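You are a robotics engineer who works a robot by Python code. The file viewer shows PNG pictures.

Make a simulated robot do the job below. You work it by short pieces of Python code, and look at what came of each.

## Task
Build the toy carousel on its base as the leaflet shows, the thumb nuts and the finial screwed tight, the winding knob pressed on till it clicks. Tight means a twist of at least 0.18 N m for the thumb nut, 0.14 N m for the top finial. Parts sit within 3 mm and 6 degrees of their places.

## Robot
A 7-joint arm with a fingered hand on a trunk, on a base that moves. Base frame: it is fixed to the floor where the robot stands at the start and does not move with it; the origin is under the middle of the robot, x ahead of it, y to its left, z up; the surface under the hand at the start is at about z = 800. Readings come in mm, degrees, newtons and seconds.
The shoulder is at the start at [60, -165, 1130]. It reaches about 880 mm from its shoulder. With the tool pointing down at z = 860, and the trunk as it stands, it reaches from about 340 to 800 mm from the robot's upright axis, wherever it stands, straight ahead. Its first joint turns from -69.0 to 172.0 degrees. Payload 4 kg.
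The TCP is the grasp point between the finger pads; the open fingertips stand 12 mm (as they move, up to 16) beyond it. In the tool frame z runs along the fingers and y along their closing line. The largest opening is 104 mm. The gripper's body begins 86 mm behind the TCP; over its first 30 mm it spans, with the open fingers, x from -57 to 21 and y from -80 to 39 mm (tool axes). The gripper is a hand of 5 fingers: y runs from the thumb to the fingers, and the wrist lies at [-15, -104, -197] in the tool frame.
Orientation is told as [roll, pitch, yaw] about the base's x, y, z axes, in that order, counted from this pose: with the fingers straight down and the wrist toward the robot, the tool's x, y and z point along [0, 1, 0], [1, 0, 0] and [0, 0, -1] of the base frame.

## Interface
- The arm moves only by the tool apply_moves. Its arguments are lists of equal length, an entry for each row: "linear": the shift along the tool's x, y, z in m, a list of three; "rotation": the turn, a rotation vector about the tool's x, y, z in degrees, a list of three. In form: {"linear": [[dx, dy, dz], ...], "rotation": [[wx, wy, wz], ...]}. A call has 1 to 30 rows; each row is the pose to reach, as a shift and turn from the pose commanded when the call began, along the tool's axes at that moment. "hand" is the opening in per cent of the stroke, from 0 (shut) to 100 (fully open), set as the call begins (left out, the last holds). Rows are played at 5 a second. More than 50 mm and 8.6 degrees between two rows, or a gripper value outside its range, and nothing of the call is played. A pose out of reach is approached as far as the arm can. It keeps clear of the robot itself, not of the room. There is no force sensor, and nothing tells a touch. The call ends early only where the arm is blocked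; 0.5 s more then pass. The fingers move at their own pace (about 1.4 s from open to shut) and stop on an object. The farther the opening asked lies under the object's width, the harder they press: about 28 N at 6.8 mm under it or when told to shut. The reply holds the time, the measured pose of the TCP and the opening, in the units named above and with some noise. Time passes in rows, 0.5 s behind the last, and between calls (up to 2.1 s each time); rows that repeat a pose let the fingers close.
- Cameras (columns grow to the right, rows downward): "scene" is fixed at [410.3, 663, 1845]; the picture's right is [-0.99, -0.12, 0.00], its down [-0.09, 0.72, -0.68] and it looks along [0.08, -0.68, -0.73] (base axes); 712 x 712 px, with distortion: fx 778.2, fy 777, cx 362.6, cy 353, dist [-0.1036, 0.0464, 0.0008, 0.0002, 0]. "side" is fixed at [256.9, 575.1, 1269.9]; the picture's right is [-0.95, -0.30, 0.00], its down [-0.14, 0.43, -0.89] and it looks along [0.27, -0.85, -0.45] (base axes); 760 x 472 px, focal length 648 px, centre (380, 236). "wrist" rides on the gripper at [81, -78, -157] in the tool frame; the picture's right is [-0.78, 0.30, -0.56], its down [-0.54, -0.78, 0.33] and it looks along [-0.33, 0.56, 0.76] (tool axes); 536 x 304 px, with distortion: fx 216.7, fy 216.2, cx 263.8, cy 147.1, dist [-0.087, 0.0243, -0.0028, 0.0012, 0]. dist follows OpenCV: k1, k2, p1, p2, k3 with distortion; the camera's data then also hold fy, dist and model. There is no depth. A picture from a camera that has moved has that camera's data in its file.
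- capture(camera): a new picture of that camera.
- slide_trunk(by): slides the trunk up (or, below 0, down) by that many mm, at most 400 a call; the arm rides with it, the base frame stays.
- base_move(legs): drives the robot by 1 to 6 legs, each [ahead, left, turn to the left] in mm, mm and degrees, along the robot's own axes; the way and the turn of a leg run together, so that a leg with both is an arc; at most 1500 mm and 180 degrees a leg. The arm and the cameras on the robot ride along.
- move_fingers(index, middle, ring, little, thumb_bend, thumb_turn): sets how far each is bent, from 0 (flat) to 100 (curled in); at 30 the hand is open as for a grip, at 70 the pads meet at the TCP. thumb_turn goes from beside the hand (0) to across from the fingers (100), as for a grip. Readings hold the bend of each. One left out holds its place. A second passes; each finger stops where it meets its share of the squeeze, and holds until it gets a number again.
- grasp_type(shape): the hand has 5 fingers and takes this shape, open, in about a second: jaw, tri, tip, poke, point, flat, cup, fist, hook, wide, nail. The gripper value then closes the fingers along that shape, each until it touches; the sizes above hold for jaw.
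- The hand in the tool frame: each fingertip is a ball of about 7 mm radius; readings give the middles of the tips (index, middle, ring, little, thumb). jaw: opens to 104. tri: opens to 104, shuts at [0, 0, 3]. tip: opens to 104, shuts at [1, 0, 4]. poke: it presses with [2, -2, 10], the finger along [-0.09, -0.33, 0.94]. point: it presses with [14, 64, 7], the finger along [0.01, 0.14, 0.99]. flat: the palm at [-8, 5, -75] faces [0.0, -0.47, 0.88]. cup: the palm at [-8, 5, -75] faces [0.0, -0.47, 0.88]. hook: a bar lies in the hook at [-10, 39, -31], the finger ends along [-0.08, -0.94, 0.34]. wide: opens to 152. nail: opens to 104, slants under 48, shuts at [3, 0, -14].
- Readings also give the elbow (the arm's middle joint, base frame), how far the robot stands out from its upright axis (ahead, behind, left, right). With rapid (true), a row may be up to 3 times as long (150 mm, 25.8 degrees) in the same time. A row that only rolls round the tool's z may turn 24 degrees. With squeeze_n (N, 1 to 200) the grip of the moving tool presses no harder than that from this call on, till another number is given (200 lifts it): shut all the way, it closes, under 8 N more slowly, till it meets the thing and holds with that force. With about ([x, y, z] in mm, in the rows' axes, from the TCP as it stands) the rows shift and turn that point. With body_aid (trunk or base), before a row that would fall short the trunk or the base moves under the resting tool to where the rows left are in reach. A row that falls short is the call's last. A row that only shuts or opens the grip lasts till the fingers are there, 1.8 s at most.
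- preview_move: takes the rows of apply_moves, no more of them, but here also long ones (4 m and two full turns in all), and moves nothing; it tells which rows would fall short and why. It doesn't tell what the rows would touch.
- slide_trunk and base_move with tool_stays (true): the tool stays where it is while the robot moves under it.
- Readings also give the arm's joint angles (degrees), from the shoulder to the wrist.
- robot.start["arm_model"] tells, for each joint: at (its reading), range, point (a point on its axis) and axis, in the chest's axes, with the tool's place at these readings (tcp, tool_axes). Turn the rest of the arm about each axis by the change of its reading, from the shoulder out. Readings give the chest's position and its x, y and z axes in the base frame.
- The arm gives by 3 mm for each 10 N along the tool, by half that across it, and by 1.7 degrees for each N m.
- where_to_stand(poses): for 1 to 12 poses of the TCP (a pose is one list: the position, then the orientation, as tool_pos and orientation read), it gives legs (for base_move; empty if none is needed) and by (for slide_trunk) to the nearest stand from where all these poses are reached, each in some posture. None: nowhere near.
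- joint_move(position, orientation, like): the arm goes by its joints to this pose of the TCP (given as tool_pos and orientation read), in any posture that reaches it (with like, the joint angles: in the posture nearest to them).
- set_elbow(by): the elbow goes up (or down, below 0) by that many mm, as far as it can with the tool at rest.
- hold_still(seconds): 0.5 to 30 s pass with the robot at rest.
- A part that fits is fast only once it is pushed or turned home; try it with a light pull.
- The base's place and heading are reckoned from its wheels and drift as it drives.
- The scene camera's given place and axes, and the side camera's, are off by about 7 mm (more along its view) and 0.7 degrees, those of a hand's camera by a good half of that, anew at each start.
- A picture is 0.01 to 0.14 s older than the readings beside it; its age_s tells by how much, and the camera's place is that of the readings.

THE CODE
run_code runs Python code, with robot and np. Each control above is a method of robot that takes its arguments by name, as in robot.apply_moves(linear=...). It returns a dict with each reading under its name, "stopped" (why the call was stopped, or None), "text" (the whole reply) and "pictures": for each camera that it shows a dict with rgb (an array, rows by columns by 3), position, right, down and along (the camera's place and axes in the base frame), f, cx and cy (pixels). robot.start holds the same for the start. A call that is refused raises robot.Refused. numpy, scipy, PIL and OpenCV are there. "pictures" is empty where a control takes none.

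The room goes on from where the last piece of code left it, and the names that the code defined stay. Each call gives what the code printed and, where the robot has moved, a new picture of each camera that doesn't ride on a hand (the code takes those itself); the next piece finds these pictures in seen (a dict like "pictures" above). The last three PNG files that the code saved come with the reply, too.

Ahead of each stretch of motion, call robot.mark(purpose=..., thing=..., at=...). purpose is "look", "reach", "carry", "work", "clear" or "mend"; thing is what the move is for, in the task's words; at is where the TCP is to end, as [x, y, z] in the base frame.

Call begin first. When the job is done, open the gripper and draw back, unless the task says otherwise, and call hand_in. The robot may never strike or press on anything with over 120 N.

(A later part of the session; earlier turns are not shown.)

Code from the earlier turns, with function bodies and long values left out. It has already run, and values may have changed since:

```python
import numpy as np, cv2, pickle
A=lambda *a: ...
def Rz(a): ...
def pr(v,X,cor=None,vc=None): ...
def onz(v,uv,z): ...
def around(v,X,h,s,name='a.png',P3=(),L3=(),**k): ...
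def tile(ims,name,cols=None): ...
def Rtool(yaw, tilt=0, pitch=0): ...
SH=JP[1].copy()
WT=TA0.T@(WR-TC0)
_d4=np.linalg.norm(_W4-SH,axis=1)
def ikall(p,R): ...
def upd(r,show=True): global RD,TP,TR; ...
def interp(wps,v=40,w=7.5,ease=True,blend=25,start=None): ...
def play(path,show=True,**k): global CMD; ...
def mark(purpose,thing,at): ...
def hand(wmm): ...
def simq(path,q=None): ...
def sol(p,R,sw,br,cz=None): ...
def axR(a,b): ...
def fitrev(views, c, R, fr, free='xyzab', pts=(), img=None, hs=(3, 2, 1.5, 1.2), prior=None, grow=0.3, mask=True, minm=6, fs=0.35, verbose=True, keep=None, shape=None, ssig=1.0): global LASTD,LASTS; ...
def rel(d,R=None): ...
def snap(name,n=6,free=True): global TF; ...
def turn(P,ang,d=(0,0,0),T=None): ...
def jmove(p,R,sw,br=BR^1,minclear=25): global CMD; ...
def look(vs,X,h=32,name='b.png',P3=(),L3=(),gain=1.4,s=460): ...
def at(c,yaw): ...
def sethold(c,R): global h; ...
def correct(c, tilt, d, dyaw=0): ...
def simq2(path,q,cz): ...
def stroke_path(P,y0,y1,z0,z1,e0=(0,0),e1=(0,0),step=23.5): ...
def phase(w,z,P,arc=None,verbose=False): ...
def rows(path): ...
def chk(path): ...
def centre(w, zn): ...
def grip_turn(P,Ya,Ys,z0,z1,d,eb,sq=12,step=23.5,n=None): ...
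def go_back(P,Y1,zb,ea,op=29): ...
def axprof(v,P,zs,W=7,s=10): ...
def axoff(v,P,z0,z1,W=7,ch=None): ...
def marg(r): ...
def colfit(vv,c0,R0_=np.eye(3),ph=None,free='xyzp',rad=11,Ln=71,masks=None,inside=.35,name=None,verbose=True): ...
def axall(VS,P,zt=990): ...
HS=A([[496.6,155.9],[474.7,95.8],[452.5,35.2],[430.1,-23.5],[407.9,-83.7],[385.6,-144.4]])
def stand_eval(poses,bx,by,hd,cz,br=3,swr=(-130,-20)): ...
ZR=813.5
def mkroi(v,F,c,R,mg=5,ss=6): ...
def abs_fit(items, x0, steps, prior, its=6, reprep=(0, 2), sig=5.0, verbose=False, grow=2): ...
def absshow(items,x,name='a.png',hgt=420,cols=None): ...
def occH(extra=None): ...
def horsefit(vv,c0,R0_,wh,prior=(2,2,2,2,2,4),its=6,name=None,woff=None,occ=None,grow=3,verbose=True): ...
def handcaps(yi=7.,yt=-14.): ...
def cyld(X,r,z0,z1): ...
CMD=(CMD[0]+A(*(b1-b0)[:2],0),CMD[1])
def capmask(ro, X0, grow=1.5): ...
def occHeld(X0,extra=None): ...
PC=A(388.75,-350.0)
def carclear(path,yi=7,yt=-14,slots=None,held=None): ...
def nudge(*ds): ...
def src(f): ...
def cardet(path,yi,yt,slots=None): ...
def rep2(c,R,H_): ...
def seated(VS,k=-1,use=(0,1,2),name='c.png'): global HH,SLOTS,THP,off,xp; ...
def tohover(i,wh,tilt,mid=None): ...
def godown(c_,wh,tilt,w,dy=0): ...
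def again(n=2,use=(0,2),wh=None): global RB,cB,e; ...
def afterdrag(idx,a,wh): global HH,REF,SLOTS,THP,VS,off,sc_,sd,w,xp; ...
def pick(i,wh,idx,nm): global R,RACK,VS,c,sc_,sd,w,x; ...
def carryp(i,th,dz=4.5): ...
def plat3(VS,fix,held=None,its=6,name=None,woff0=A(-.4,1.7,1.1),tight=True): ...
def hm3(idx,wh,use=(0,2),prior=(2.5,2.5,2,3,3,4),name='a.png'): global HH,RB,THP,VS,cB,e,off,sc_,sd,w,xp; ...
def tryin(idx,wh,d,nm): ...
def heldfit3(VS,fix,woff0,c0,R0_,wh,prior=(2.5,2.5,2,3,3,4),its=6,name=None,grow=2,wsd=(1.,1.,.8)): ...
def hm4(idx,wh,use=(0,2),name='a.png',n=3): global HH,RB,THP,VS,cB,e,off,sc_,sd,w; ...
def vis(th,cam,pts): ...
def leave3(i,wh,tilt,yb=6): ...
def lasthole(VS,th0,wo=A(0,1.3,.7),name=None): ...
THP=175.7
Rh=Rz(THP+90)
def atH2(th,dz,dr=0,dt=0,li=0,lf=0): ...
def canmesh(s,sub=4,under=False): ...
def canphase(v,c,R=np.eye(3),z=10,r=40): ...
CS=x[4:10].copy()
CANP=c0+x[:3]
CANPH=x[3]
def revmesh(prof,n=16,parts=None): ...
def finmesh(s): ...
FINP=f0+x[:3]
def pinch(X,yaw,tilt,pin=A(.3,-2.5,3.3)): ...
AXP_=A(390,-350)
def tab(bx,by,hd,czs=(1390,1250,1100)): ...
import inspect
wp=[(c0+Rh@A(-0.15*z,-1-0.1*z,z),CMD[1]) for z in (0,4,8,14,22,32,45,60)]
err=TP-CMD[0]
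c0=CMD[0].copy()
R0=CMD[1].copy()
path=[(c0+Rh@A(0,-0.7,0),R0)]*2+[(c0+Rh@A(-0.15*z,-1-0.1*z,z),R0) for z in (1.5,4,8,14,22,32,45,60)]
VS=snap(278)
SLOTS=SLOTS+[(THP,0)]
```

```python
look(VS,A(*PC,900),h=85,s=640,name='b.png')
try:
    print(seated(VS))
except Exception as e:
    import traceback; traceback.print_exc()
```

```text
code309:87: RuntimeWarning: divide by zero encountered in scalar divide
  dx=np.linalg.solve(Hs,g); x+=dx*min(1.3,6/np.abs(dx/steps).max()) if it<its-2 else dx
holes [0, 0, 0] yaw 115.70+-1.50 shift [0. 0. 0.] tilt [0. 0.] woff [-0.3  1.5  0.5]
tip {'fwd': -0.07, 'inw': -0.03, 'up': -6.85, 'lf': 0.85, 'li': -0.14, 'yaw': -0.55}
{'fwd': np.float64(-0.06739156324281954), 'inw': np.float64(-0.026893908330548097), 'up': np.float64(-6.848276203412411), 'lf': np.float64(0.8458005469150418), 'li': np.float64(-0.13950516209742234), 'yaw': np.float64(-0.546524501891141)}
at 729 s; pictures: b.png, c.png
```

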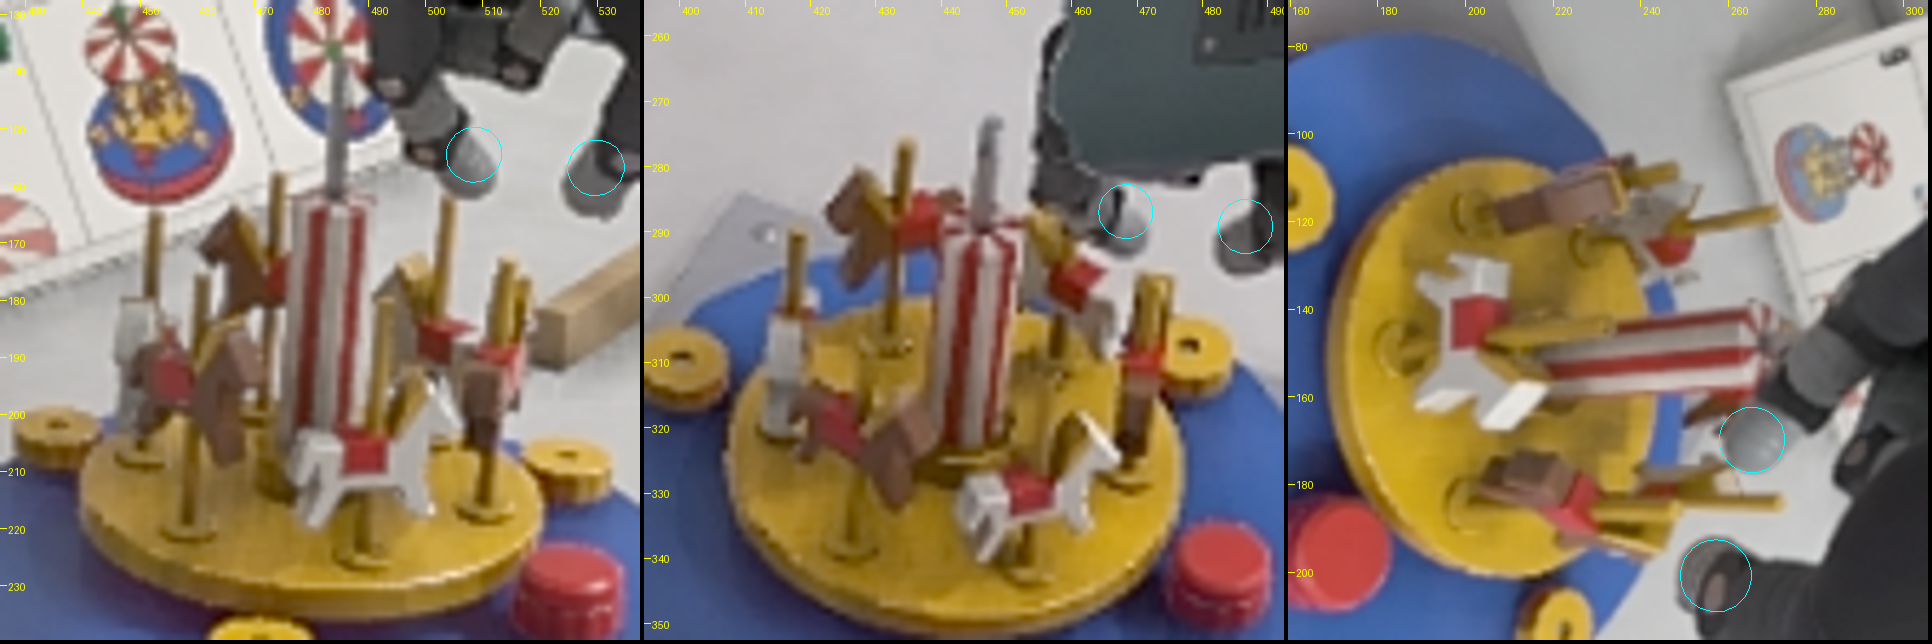

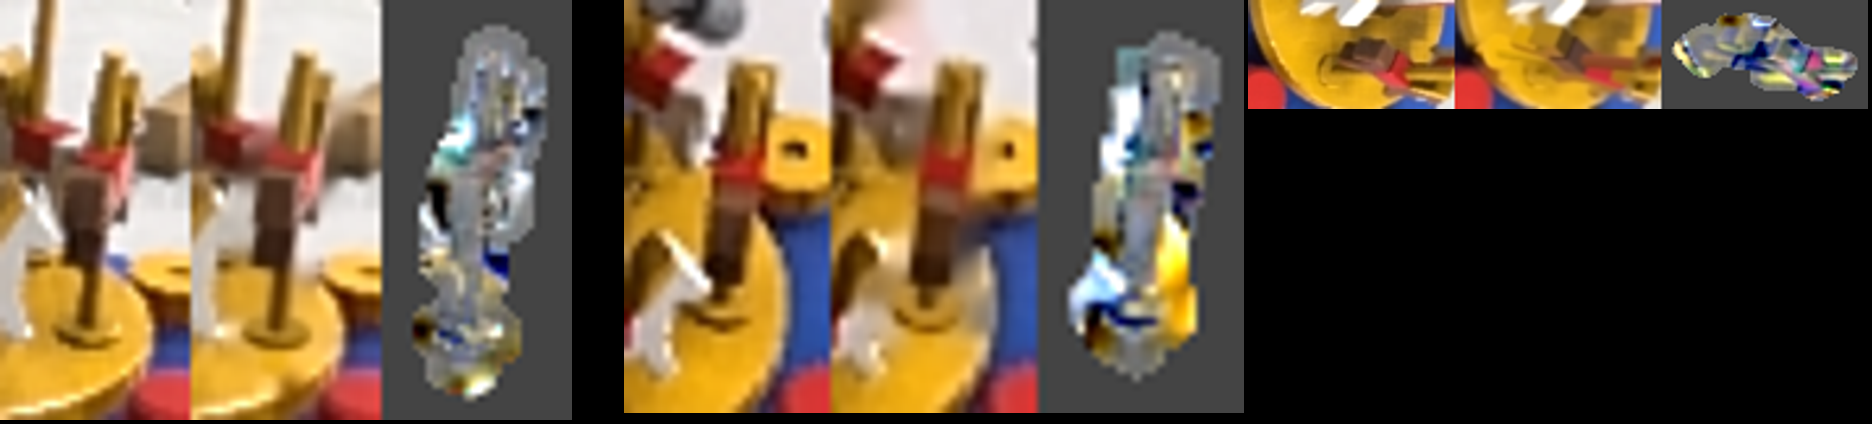

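```python
from PIL import Image
print(VS[0].keys())
im=VS[0]['rgb'] if 'rgb' in VS[0] else None
k=[k for k in VS[0] if isinstance(VS[0][k],np.ndarray) and VS[0][k].ndim==3][0]
a=np.clip(VS[0][k],0,255).astype(np.uint8)[110:200,355:505]
b=np.clip(VS[1][k],0,255).astype(np.uint8)[165:295,315:450]
ia=Image.fromarray(a).resize((1050,630),Image.BICUBIC); ib=Image.fromarray(b).resize((810,780),Image.BICUBIC)
o=Image.new('RGB',(1860,780)); o.paste(ia,(0,0)); o.paste(ib,(1050,0)); o.save('a.png')
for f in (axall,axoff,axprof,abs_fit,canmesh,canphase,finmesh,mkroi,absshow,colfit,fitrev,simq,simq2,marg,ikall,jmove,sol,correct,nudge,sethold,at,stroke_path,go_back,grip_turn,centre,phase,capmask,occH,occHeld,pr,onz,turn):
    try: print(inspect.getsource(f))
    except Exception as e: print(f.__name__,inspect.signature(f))
```

```text
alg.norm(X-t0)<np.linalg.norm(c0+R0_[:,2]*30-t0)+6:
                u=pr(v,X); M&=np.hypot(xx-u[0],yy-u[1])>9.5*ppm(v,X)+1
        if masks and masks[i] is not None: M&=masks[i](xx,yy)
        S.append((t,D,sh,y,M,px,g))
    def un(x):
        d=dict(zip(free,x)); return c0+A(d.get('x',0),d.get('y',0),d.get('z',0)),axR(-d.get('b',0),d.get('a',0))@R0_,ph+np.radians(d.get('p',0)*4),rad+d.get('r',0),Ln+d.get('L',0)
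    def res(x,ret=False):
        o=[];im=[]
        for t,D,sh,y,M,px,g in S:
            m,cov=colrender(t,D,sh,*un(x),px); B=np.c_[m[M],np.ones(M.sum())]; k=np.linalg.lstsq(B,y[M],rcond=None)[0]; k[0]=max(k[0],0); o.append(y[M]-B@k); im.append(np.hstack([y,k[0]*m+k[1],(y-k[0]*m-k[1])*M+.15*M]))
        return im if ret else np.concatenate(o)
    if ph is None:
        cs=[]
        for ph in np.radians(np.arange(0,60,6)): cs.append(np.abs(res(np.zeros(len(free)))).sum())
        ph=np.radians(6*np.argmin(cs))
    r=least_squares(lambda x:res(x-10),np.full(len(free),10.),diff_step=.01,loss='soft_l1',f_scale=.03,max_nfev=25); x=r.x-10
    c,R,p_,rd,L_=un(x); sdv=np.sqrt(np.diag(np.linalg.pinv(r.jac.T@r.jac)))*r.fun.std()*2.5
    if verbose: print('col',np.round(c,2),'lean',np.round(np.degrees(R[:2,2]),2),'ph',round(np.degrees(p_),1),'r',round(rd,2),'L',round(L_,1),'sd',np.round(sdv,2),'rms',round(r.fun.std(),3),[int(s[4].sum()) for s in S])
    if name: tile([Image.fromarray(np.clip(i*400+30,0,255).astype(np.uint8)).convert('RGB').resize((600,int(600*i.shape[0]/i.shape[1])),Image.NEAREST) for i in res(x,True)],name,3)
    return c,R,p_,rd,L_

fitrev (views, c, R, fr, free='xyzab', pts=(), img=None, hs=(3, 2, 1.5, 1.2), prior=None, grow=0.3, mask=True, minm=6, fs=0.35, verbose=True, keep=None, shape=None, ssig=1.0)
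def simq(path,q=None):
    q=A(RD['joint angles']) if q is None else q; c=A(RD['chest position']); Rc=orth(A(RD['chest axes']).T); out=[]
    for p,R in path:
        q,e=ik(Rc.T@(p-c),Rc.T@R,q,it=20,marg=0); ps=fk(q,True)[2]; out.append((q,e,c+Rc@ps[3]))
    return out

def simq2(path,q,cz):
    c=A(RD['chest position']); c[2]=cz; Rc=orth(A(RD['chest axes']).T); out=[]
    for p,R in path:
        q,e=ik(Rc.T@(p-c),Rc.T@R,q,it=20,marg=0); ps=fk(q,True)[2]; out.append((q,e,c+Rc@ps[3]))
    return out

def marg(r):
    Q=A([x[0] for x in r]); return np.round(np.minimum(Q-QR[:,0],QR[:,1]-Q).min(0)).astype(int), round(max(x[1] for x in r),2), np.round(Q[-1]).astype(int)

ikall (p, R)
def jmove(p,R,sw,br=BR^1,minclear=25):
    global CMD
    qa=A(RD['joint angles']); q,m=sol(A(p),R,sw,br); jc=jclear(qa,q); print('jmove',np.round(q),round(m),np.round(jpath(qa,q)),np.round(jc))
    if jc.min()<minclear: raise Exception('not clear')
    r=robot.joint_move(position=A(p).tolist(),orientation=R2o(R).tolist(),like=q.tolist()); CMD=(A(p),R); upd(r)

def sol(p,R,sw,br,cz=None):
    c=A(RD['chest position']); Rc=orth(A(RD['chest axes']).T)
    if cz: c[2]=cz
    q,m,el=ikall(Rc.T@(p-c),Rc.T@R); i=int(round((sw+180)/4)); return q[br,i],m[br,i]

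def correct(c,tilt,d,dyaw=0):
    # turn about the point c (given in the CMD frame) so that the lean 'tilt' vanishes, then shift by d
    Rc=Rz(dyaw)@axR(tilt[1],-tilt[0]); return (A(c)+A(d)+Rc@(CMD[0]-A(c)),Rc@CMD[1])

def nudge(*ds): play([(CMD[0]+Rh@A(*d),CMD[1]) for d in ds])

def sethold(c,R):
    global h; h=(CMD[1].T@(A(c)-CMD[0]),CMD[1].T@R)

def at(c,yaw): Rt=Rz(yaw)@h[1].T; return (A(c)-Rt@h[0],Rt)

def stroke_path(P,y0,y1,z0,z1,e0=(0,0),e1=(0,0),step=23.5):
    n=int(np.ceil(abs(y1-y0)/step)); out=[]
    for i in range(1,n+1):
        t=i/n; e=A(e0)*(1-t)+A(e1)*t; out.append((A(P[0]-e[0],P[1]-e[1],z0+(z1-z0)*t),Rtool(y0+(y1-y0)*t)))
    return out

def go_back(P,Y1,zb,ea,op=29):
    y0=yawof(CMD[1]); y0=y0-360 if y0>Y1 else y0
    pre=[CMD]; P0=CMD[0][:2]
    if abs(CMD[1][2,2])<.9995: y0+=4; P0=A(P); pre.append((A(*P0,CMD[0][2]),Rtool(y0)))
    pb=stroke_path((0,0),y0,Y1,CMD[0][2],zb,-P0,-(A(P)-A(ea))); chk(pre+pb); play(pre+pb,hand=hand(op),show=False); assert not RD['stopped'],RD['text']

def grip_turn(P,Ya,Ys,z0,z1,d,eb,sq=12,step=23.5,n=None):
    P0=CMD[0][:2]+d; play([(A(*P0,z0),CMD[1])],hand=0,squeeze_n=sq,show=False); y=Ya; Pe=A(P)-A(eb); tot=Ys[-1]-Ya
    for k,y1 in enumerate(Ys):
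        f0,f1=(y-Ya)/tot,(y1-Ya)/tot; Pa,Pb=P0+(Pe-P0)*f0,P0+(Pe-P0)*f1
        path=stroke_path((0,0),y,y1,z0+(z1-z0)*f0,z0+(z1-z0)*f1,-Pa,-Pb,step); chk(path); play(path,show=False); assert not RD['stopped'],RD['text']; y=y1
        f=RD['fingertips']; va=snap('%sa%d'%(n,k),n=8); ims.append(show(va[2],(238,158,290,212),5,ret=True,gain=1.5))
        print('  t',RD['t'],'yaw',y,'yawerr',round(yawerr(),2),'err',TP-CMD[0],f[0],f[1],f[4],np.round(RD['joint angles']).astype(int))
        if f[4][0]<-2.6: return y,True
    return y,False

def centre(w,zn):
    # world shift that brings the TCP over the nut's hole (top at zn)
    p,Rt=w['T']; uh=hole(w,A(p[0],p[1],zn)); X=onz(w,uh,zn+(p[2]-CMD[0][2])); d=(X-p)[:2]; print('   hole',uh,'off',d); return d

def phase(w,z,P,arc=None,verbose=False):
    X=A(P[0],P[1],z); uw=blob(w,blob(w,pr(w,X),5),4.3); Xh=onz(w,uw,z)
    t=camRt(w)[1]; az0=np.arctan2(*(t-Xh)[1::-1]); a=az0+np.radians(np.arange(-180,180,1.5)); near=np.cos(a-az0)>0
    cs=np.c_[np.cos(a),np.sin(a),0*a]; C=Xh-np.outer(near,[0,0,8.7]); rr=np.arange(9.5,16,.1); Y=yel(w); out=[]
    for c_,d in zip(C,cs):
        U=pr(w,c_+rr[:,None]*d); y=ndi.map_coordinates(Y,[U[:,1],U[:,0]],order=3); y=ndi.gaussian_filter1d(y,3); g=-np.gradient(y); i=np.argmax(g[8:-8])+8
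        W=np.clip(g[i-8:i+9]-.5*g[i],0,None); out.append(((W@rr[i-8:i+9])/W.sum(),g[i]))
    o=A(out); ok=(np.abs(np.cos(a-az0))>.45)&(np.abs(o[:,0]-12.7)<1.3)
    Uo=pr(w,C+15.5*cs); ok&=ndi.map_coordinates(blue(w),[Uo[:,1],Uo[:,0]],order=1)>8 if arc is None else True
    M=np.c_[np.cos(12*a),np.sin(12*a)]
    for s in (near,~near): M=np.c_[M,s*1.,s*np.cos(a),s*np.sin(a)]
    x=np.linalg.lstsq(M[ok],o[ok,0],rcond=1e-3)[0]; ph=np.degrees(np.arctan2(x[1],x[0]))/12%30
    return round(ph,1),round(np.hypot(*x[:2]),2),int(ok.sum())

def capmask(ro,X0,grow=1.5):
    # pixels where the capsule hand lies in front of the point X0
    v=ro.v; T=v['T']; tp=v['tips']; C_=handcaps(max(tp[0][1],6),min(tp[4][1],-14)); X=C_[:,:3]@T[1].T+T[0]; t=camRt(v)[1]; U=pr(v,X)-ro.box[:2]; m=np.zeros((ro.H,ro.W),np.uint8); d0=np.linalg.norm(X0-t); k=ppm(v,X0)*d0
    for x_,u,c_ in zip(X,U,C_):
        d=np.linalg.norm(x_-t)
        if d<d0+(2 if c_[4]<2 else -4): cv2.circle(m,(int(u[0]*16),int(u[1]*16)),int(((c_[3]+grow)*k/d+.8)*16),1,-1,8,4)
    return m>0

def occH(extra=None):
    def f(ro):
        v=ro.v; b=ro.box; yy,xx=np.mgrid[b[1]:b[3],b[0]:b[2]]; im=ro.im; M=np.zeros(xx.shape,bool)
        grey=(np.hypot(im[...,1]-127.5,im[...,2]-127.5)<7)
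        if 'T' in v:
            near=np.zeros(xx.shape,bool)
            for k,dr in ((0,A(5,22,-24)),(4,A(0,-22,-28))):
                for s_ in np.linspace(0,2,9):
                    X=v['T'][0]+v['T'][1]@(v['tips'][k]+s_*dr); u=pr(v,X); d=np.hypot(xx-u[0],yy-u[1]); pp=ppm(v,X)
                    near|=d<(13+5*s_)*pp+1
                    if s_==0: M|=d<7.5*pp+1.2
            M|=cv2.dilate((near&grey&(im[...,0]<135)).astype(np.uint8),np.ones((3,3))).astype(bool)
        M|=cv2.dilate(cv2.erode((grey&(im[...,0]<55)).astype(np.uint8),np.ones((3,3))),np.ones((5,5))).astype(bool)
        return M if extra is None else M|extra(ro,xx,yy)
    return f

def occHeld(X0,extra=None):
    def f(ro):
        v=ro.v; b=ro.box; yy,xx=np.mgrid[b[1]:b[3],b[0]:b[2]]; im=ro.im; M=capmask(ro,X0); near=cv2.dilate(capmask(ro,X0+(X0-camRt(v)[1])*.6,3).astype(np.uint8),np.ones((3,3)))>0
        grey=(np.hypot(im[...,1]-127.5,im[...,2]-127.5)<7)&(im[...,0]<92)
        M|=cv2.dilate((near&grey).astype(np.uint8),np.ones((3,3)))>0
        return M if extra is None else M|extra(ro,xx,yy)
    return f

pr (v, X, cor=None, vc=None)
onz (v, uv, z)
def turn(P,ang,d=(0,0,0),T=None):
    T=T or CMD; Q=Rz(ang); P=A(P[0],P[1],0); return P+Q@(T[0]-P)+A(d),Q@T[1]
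at 729 s; pictures: a.png
```

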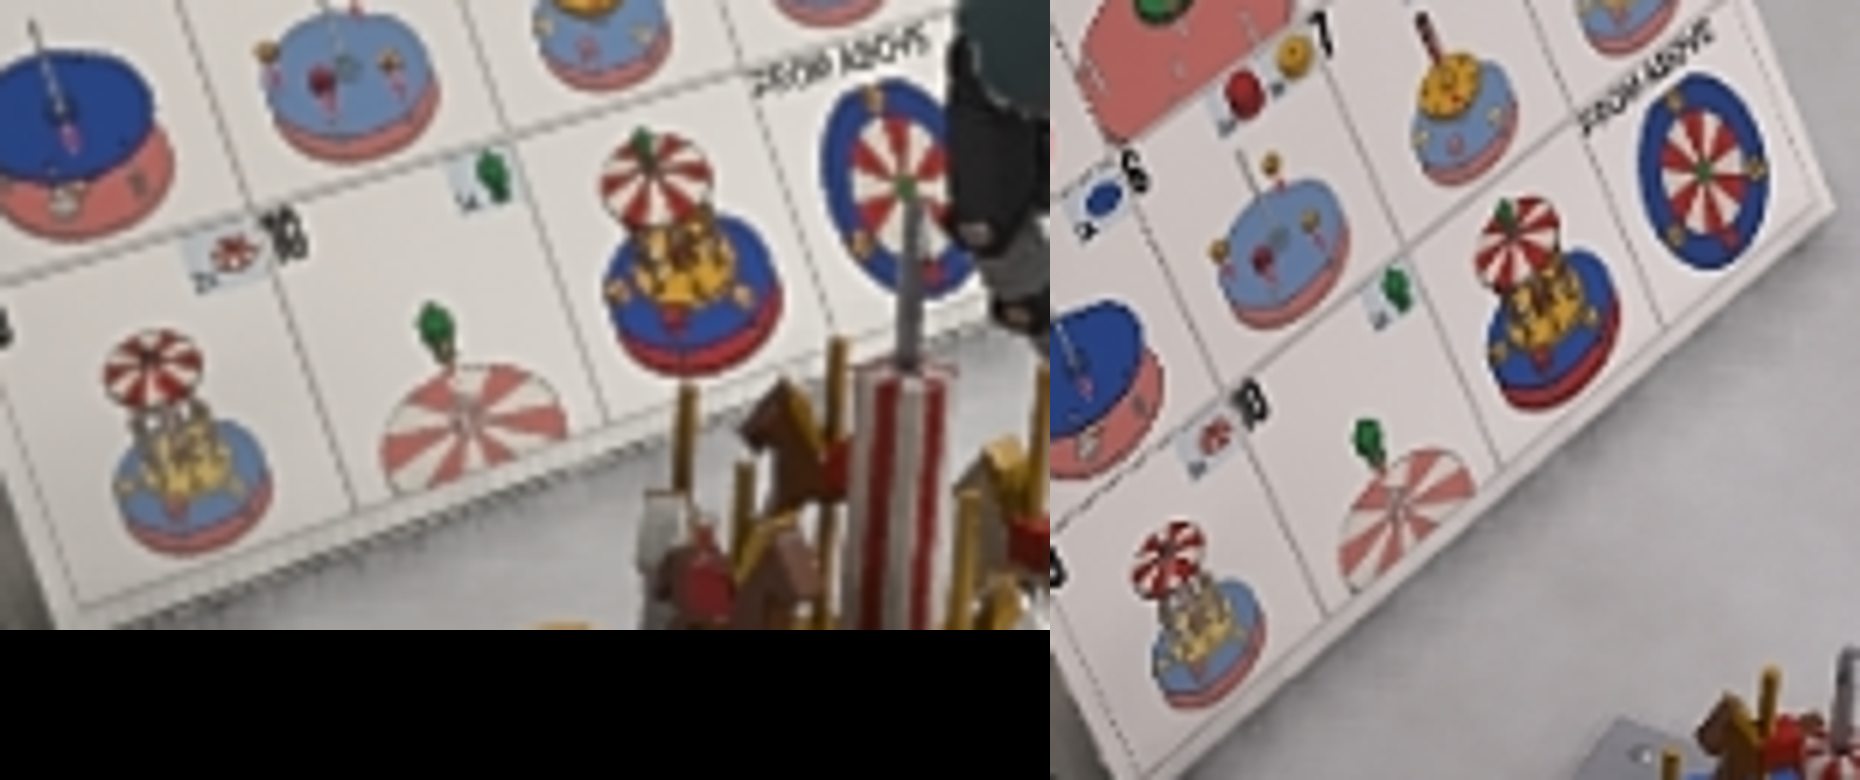

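```python
print('axle',axall(VS,A(390,-350),973), [np.round(axoff(VS[0],A(390,-350),z,z+8),2) for z in (938,946,954,962)],[np.round(axoff(VS[1],A(390,-350),z,z+8),2) for z in (940,948,956,962)])
print(ZR,HS)
def canclear(path,c,yi=7,yt=-14):
    C_=handcaps(yi,yt); out=[]
    for p_,R_ in path:
        X=np.c_[C_[:,:3]@R_.T+p_,C_[:,3]]; X=np.vstack([X,np.r_[p_+R_@A(81,-78,-157),28]]); P_=X[:,:3]-c; r=np.hypot(P_[:,0],P_[:,1])
        ztop=np.interp(r,[12,68],[15,4.8]); dcone=np.where(r<68,(P_[:,2]-ztop)*.984,np.hypot(r-68,np.maximum(P_[:,2]-4.8,0)))-X[:,3]
        dh=cyld(P_,12,0,25)-X[:,3]; tb=X[:,2]-X[:,3]-801
        out.append((round(dcone.min(),1),round(dh.min(),1),round(tb[:-1].min()),round(tb[-1])))
    return out
for yaw in (45,60,70):
    G=pinch(CANP+A(0,0,21.8),yaw,-55); print(yaw,G[0],G[0]+G[1]@A(81,-78,-157),G[0]+G[1]@A(-15,-104,-197),canclear([G],CANP,30,-30))
    wps=[CMD,(A(345,-265,978),Rtool(2,-29)),(G[0]+A(-45,-25,85),Rtool(yaw-8,-51)),(G[0]+A(0,0,16),G[1])]
    path=interp(wps[1:]); r=simq(path+[G]); print(len(path),marg(r),np.round(r[-1][2]))
    print(carclear(path,20,-20))
    print(robot.preview_move(**rows(path))['text'])
```

```text
axle [ 391.7  -351.93] [array([-1.75,  6.1 ]), array([-1.7,  6. ]), array([-1.75,  7.3 ]), array([-0.55,  3.7 ])] [array([-0.95,  8.7 ]), array([-1.65,  6.1 ]), array([-1.5,  5.6]), array([-1.15,  4.9 ])]
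813.5 [[ 496.3  156.3]
 [ 473.7   96.1]
 [ 450.9   35.8]
 [ 430.1  -23.5]
 [ 405.   -83.6]
 [ 385.6 -144.4]]
45 [549.83 -39.31 823.74] [383.24  42.15 769.85] [347.48  42.4  870.91] [(np.float64(1.8), np.float64(7.7), 14, -59)]
14 (array([110,  39,  25,  19, 133,  11,  93]), np.float64(0.02), array([  44,   16, -122,   59,  -31,  -82,   60])) [ 280. -125. 1136.]
[25, 29, 37, 49, 64, 81, 103, 114, 130, 152, 179, 194, 208, 217]
every row is in reach
fingertips at the last pose, as now bent (base frame): [[562.0, -33.0, 838.0], [517.0, -7.0, 856.0], [510.0, -4.0, 874.0], [506.0, -2.0, 887.0], [537.0, -52.0, 839.0]]
60 [548.79 -39.48 823.74] [366.79  -3.91 769.85] [332.18 -12.92 870.91] [(np.float64(1.8), np.float64(7.7), 14, -59)]
15 (array([112,  46,  22,  19, 119,  14,  93]), np.float64(0.02), array([  46,   23, -125,   64,  -45,  -75,   65])) [ 277. -164. 1149.]
[25, 29, 36, 48, 61, 76, 94, 109, 118, 133, 154, 179, 190, 200, 206]
every row is in reach
fingertips at the last pose, as now bent (base frame): [[558.0, -29.0, 838.0], [509.0, -16.0, 856.0], [501.0, -15.0, 874.0], [497.0, -14.0, 887.0], [540.0, -54.0, 839.0]]
70 [548.13 -39.74 823.74] [362.72 -36.32 769.85] [330.2  -51.19 870.91] [(np.float64(1.8), np.float64(7.7), 14, -59)]
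16 (array([113,  49,  20,  19, 108,  15,  93]), np.float64(0.02), array([  47,   26, -127,   65,  -56,  -70,   70])) [ 274. -185. 1157.]
[25, 29, 36, 48, 61, 74, 88, 103, 111, 122, 137, 156, 176, 183, 182, 181]
every row is in reach
fingertips at the last pose, as now bent (base frame): [[556.0, -28.0, 838.0], [505.0, -23.0, 856.0], [497.0, -24.0, 874.0], [493.0, -23.0, 887.0], [542.0, -55.0, 839.0]]
at 729 s; pictures: scene, side
```

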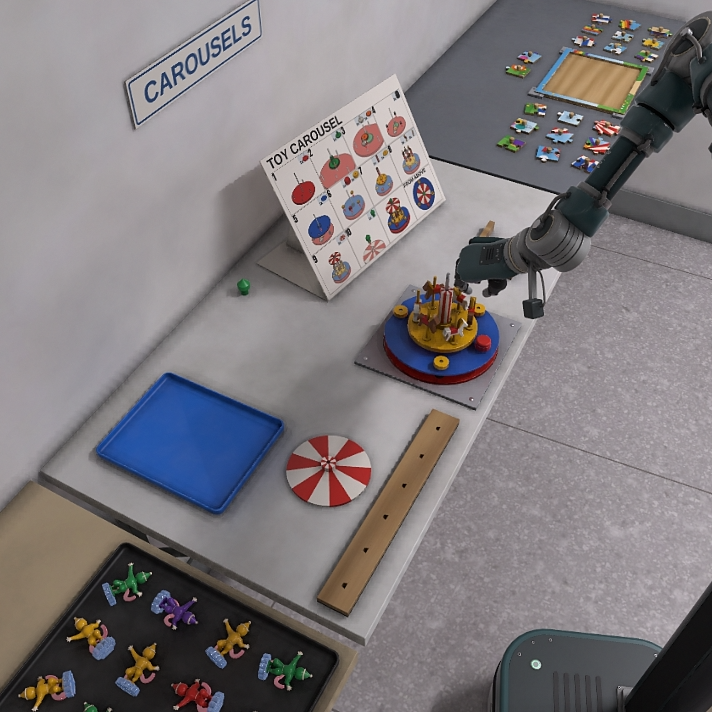

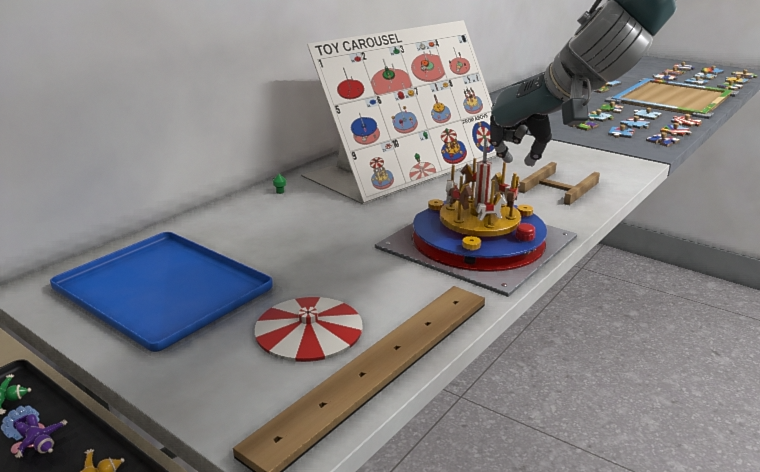

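```python
import types
R0=np.array([[0,1,0],[1,0,0],[0,0,-1.]])
def gl(co):
    s=set(co.co_names)
    for c_ in co.co_consts:
        if isinstance(c_,types.CodeType): s|=gl(c_)
    return s
G_=globals(); used={}
for n_,f_ in list(G_.items()):
    if isinstance(f_,types.FunctionType) and f_.__globals__ is G_:
        for nm_ in gl(f_.__code__):
            if nm_ in G_ and not isinstance(G_[nm_],(types.FunctionType,types.ModuleType,type)): used.setdefault(nm_,[]).append(n_)
print({k_:v_[:3] for k_,v_ in used.items() if k_ in ('R0','c0','wp','err','path','a','b','k','im','o','ia','ib','r','G','wps','yaw','f','e')})
print(sorted(used))
print(Rtool(0,0),Rtool(0,-55))
upd(RD)
```

```text
{'R0': ['o2R', 'R2o', 'Rtool'], 'err': ['comp', 'lower_spacer'], 'im': ['f', 'prep', 'solvecol'], 'b': ['knobz']}
['AX', 'AXP', 'AXP_', 'AXT', 'AXn', 'B', 'BR', 'CAL', 'CANP', 'CMD', 'CW', 'DF', 'DH', 'DL', 'DR', 'DT', 'EXTRA', 'FINP', 'FIX', 'GPs', 'H', 'HB', 'HD', 'HF', 'HH', 'HOLE', 'HORSE', 'HP', 'HPH', 'HS', 'HS0', 'HSH', 'HYAW', 'JA', 'JP', 'KEYS', 'KS', 'L', 'LASTD', 'LASTK', 'LASTS', 'LOG', 'LP', 'MR', 'MT', 'NFR', 'NS', 'O', 'OBS', 'OFF', 'ORGF', 'PC', 'PEG2', 'PL', 'PLs', 'PP', 'PRI', 'PS', 'PSF', 'PSI0', 'PT', 'Q0', 'QR', 'R', 'R0', 'R7', 'RACK', 'RB', 'RD', 'REF', 'RF', 'RH', 'RR', 'RTC', 'RW', 'Rch', 'Rg_', 'Rh', 'Rk2', 'Rt', 'SD', 'SH', 'SHF', 'SLOTS', 'SPF', 'ST', 'STF', 'SWs', 'Sx', 'T', 'TA0', 'TC0', 'TF', 'TH', 'THP', 'TIPS', 'TP', 'TR', 'TTC', 'Ti', 'Ti2', 'Tt', 'Tt2', 'V', 'VG', 'VS', 'VSIG', 'W', 'W1', 'WH', 'WR', 'WT', 'XR', 'Xh', 'Xs', 'ZG', 'ZP', 'ZR', '_d4', '_i4', '_q4', 'b', 'box', 'c', 'c7', 'cB', 'cF', 'cW', 'c_', 'cand', 'cc', 'cch', 'cg', 'ch', 'ck2', 'ckw', 'cp', 'cs', 'err', 'ex', 'ey', 'f0', 'full', 'h', 'hN', 'im', 'ims', 'items', 'off', 'p', 'pp', 'r_',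 'ref', 'robot', 'sc_', 'sd', 'uh', 'us', 'v', 'vs', 'w', 'x', 'xp', 'xs_', 'yh']
[[ 0.  1.  0.]
 [ 1.  0.  0.]
 [ 0.  0. -1.]] [[ 0.    1.    0.  ]
 [ 0.57  0.   -0.82]
 [-0.82  0.   -0.57]]
t 729.2 pos [ 336.3 -332.   955.3] ori [-25.3  -0.7  -5.6] err [-3.09  1.13  1.86] [-0.2   0.17  0.06] w 16.9 cz 1379.7 q [  53   92 -106  121   -2  -53   80]
at 729 s; pictures: none, as the robot has not moved
```

```python
VS=snap(278)
print('axle',axall(VS,A(390,-350),973), [np.round(axoff(VS[2],A(390,-350),z,z+6),2) for z in (938,944,950,956,962)])
for yaw in (45,60,70):
    GC=pinch(CANP+A(0,0,21.8),yaw,-55); print(yaw,GC[0],GC[0]+GC[1]@A(81,-78,-157),GC[0]+GC[1]@A(-15,-104,-197),canclear([GC],CANP,30,-30))
    wps=[CMD,(A(345,-265,978),Rtool(2,-29)),(GC[0]+A(-45,-25,85),Rtool(yaw-8,-51)),(GC[0]+A(0,0,16),GC[1])]
    path=interp(wps[1:]); rr_=simq(path+[GC]); print(len(path),marg(rr_),np.round(rr_[-1][2]))
    print(carclear(path,20,-20))
    print(robot.preview_move(**rows(path))['text'][:60])
look(VS,A(*PC,950),h=50,s=500,name='b.png',L3=[(A(390,-350,930),A(390,-350,973))])
```

```text
axle [ 391.9  -353.31] [array([1.2, 7. ]), array([0.3, 3.2]), array([1.45, 5.3 ]), array([2., 7.]), array([-0.35,  3.3 ])]
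45 [549.92 -39.8  824.97] [370.97  28.83 848.67] [368.35  -5.32 950.26] [(np.float64(2.6), np.float64(7.7), 14, 20)]
12 (array([115,  55,  35,  16, 137,  40,  94]), np.float64(0.02), array([  49,   32, -112,   80,  -27,  -59,   59])) [ 277. -211. 1179.]
[27, 45, 67, 81, 103, 114, 130, 152, 179, 193, 206, 213]
every row is in reach
fingertips at the last pose, as now be
60 [549.   -39.93 824.97] [358.38 -19.95 848.67] [364.69 -53.61 950.26] [(np.float64(2.6), np.float64(7.7), 14, 20)]
13 (array([114,  57,  36,  15, 122,  48,  94]), np.float64(0.01), array([  48,   38, -110,   81,  -42,  -45,   62])) [ 260. -242. 1188.]
[27, 44, 65, 76, 95, 109, 118, 134, 155, 179, 189, 195, 198]
every row is in reach
fingertips at the last pose, as now be
70 [548.42 -40.15 824.97] [357.23 -53.57 848.67] [369.29 -85.63 950.26] [(np.float64(2.6), np.float64(7.7), 14, 20)]
14 (array([113,  57,  36,  15, 108,  51,  94]), np.float64(0.04), array([  47,   41, -108,   80,  -56,  -35,   67])) [ 247. -258. 1192.]
[27, 45, 65, 73, 88, 103, 111, 122, 137, 156, 177, 182, 169, 165]
every row is in reach
fingertips at the last pose, as now be
at 729 s; pictures: scene, side, b.png
```

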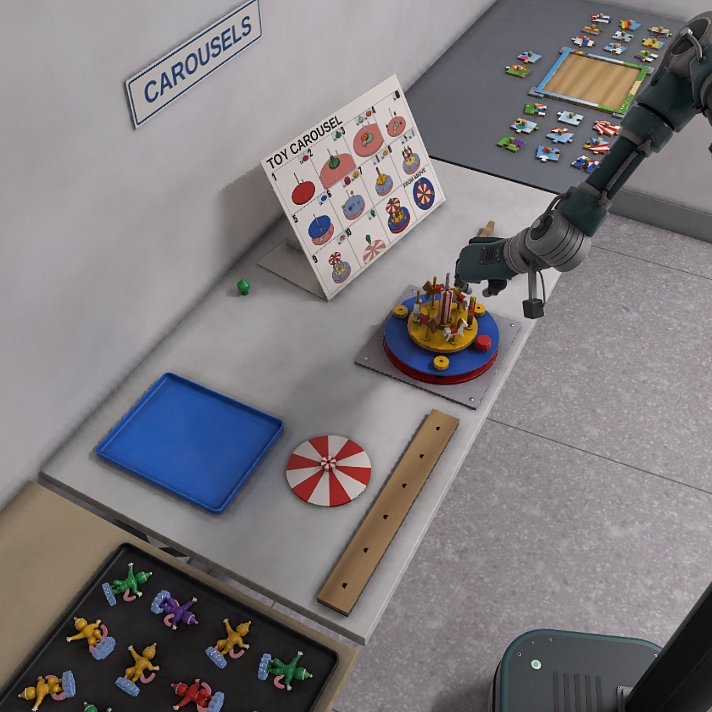

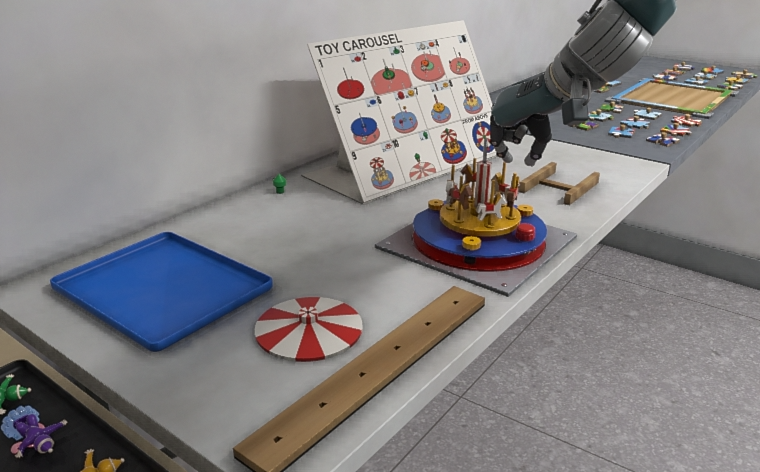

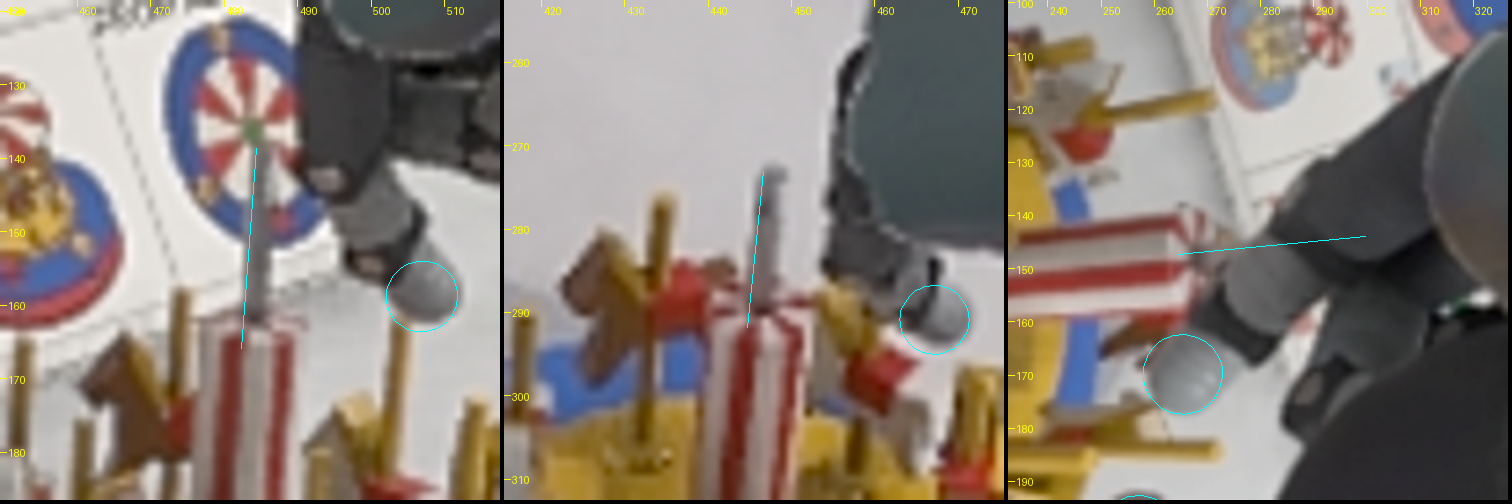

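```python
GC=pinch(CANP+A(0,0,21.8),60,-55)
wps=[(A(345,-265,978),Rtool(2,-29)),(GC[0]+A(-45,-25,85),Rtool(52,-51)),(GC[0]+A(0,0,14),GC[1])]
path=interp(wps); chk(path); print(carclear(path,31,-31))
mark('reach','canopy',GC[0])
play(path+[path[-1]],hand=hand(46))
print(RD['fingertips'],RD['elbow'])
VS=snap(279)
look(VS,CANP+A(0,0,22),h=50,s=600,name='b.png',L3=[(CANP+A(0,0,15),CANP+A(0,0,40))])
```

```text
[27, 44, 68, 76, 91, 106, 113, 127, 147, 171, 180, 190, 195]
t 732.4 pos [545.5 -38.9 840.3] ori [-55.    0.3  59.7] err [-3.5   1.03  1.33] [-0.26  0.15 -0.3 ] w 45.6 cz 1380.3 q [  50   40 -111   86  -40  -47   58] 
[[-0.4, 30.2, 4.1], [-9.3, -3.5, -47.4], [-24.8, -6.6, -55.5], [-36.8, -7.3, -61.5], [0.7, -31.8, 2.8]] [261.3, -249.9, 1196.5]
at 732 s; pictures: scene, side, b.png
```

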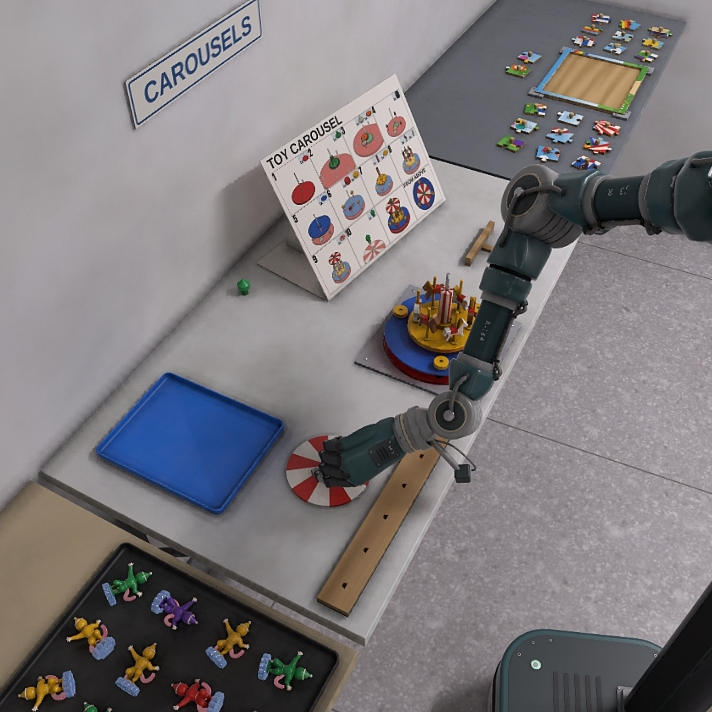

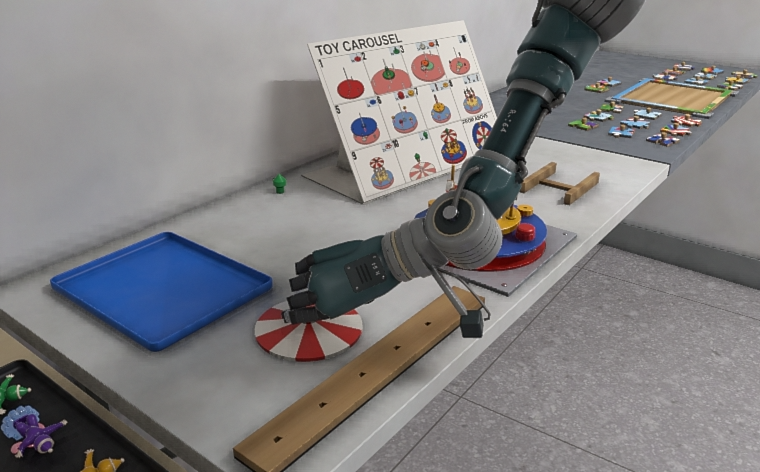

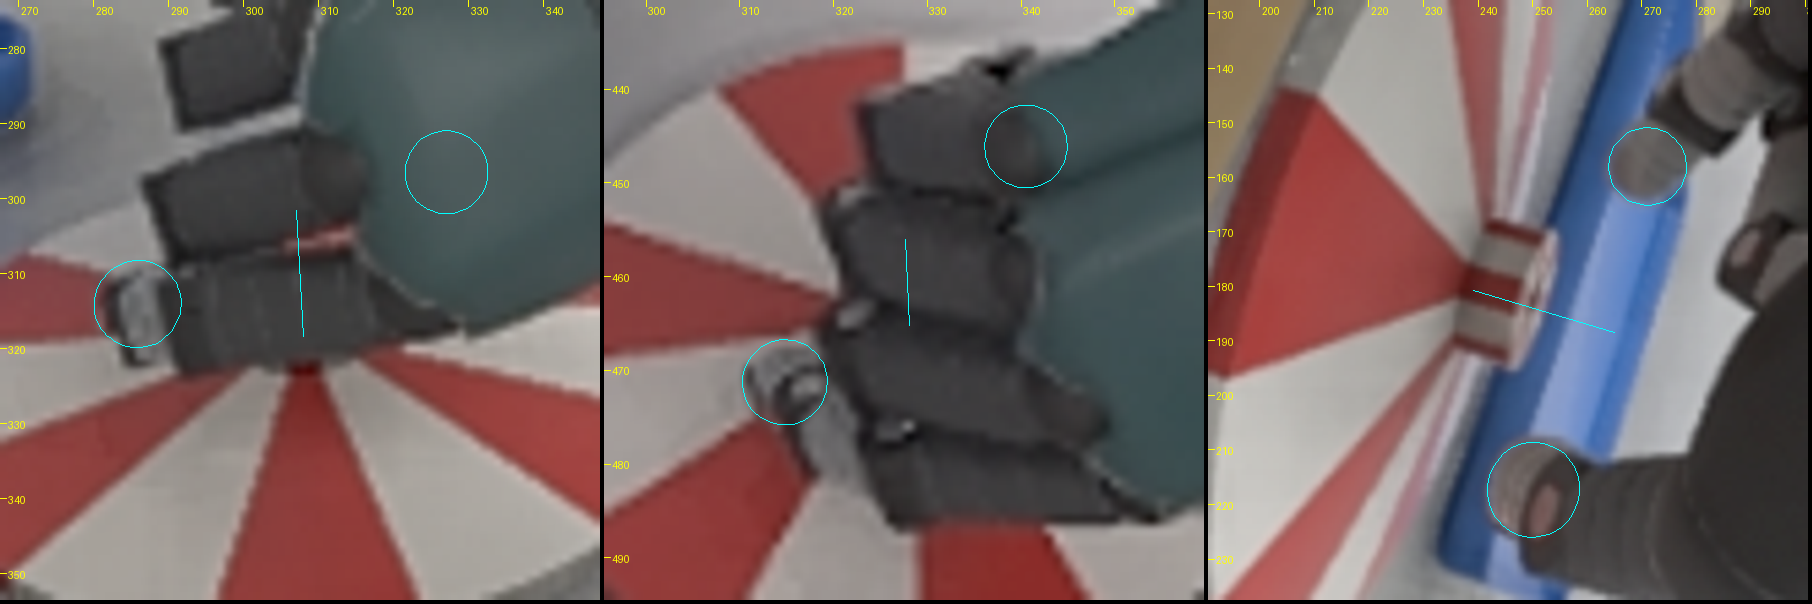

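```python
import time
Image.fromarray(np.clip(VS[2]['rgb']*1.3,0,255).astype(np.uint8)).resize((1608,912),Image.BICUBIC).save('a.png')
FCAN=canmesh(CS)
def canfit(vs,c_0,R_0,offs=None,free=(0,1,2,3,4,5),prior=(3,3,3,2,2,3),its=5,ss=4,name='c.png',occs=None,grow=2):
    its_=[]
    for i_,v_ in enumerate(vs):
        o_=A(0,0,0) if offs is None else offs[i_]
        fn=(lambda o_:(lambda x_:(FCAN,c_0+x_[:3]+o_,axR(-x_[4],x_[3])@R_0@Rz(x_[5]))))(o_)
        ro=mkroi(v_,*fn(np.zeros(6)),ss=ss)
        occ=occs[i_] if occs else occHeld(c_0+A(0,0,20))
        its_.append((ro,fn,list(free),occ))
    x_,sd_,rm=abs_fit(its_,np.zeros(6),A(.3,.3,.3,.3,.3,.4),A(prior),its=its,grow=grow)
    if name: absshow(its_,x_,name)
    F_,c_,R_=its_[0][1](x_); c_=c_0+x_[:3]
    print('can',np.round(c_,2),'lean',np.round(np.degrees(R_[:2,2]),2),'yaw',round(np.degrees(np.arctan2(R_[1,0],R_[0,0])),1),'sd',np.round(sd_,2),np.round(rm,1))
    return c_,R_
t0_=time.time(); cw_,Rw_=canfit([VS[2]],CANP,Rz(CANPH)); print(time.time()-t0_)
print(TF[0],CMD[0],TP)
```

```text
can [550.1  -42.19 801.64] lean [-0.07 -0.07] yaw 39.8 sd [0.04 0.03 0.02 0.02 0.02 0.03] [4.6]
7.1930012702941895
[547.48 -39.29 839.28] [549.   -39.93 838.97] [545.5 -38.9 840.3]
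at 732 s; pictures: a.png, c.png
```

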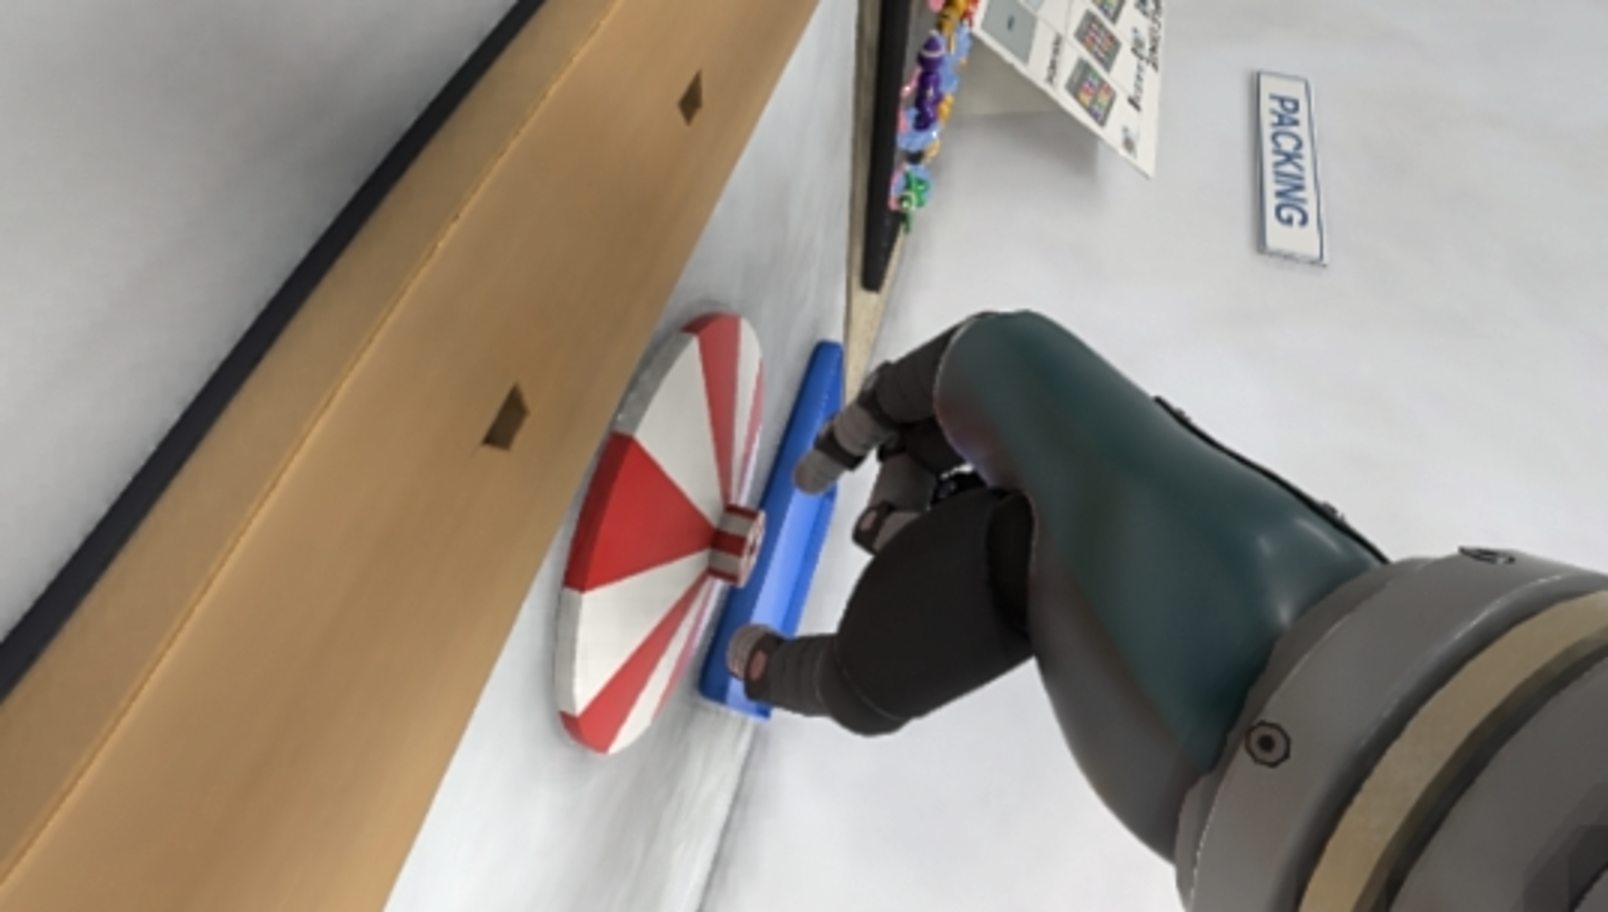

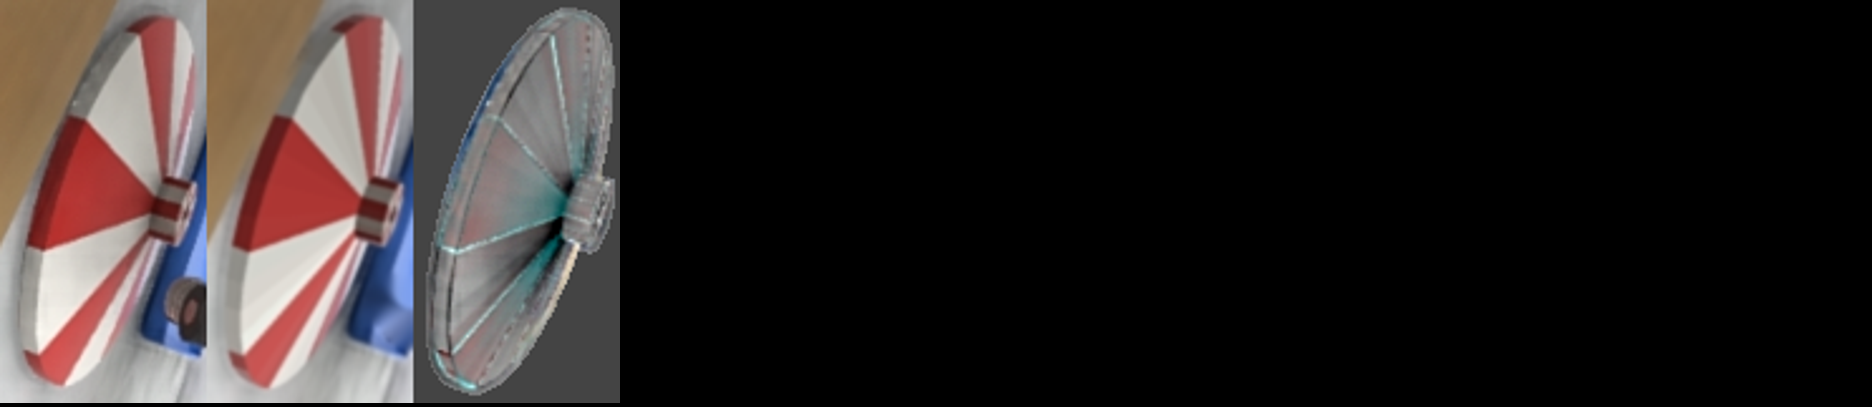

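```python
des=cw_+A(0,0,21.6)-CMD[1]@A(.15,-1.0,3.45); dsh=des-TF[0]; print(dsh)
path=[rel(dsh*A(1,1,.5)),rel(dsh*A(1,1,.88)),rel(dsh),rel(dsh)]
play(path)
VS=snap(280)
cw_,Rw_=canfit([VS[2]],cw_,Rw_,name=None)
tp_=A(RD['fingertips']); print([np.round(Rz(60).T@(TF[0]+TF[1]@tp_[k_]-cw_),1) for k_ in (0,4)])
look(VS,cw_+A(0,0,22),h=50,s=600,name='b.png')
```

```text
[  0.75  -0.66 -13.94]
t 733.4 pos [546.9 -41.7 825.4] ori [-55.    0.3  59.7] err [-2.84 -1.11  0.37] [-0.26  0.15 -0.3 ] w 45.6 cz 1380.2 q [  49   38 -112   82  -41  -47   61] 
can [550.97 -42.4  800.82] lean [ 0.1  -0.08] yaw 39.9 sd [0.06 0.04 0.03 0.04 0.04 0.05] [5.5]
[array([30.7, -0.6, 22.3]), array([-31.3,   1.3,  22.3])]
at 733 s; pictures: scene, side, b.png
```

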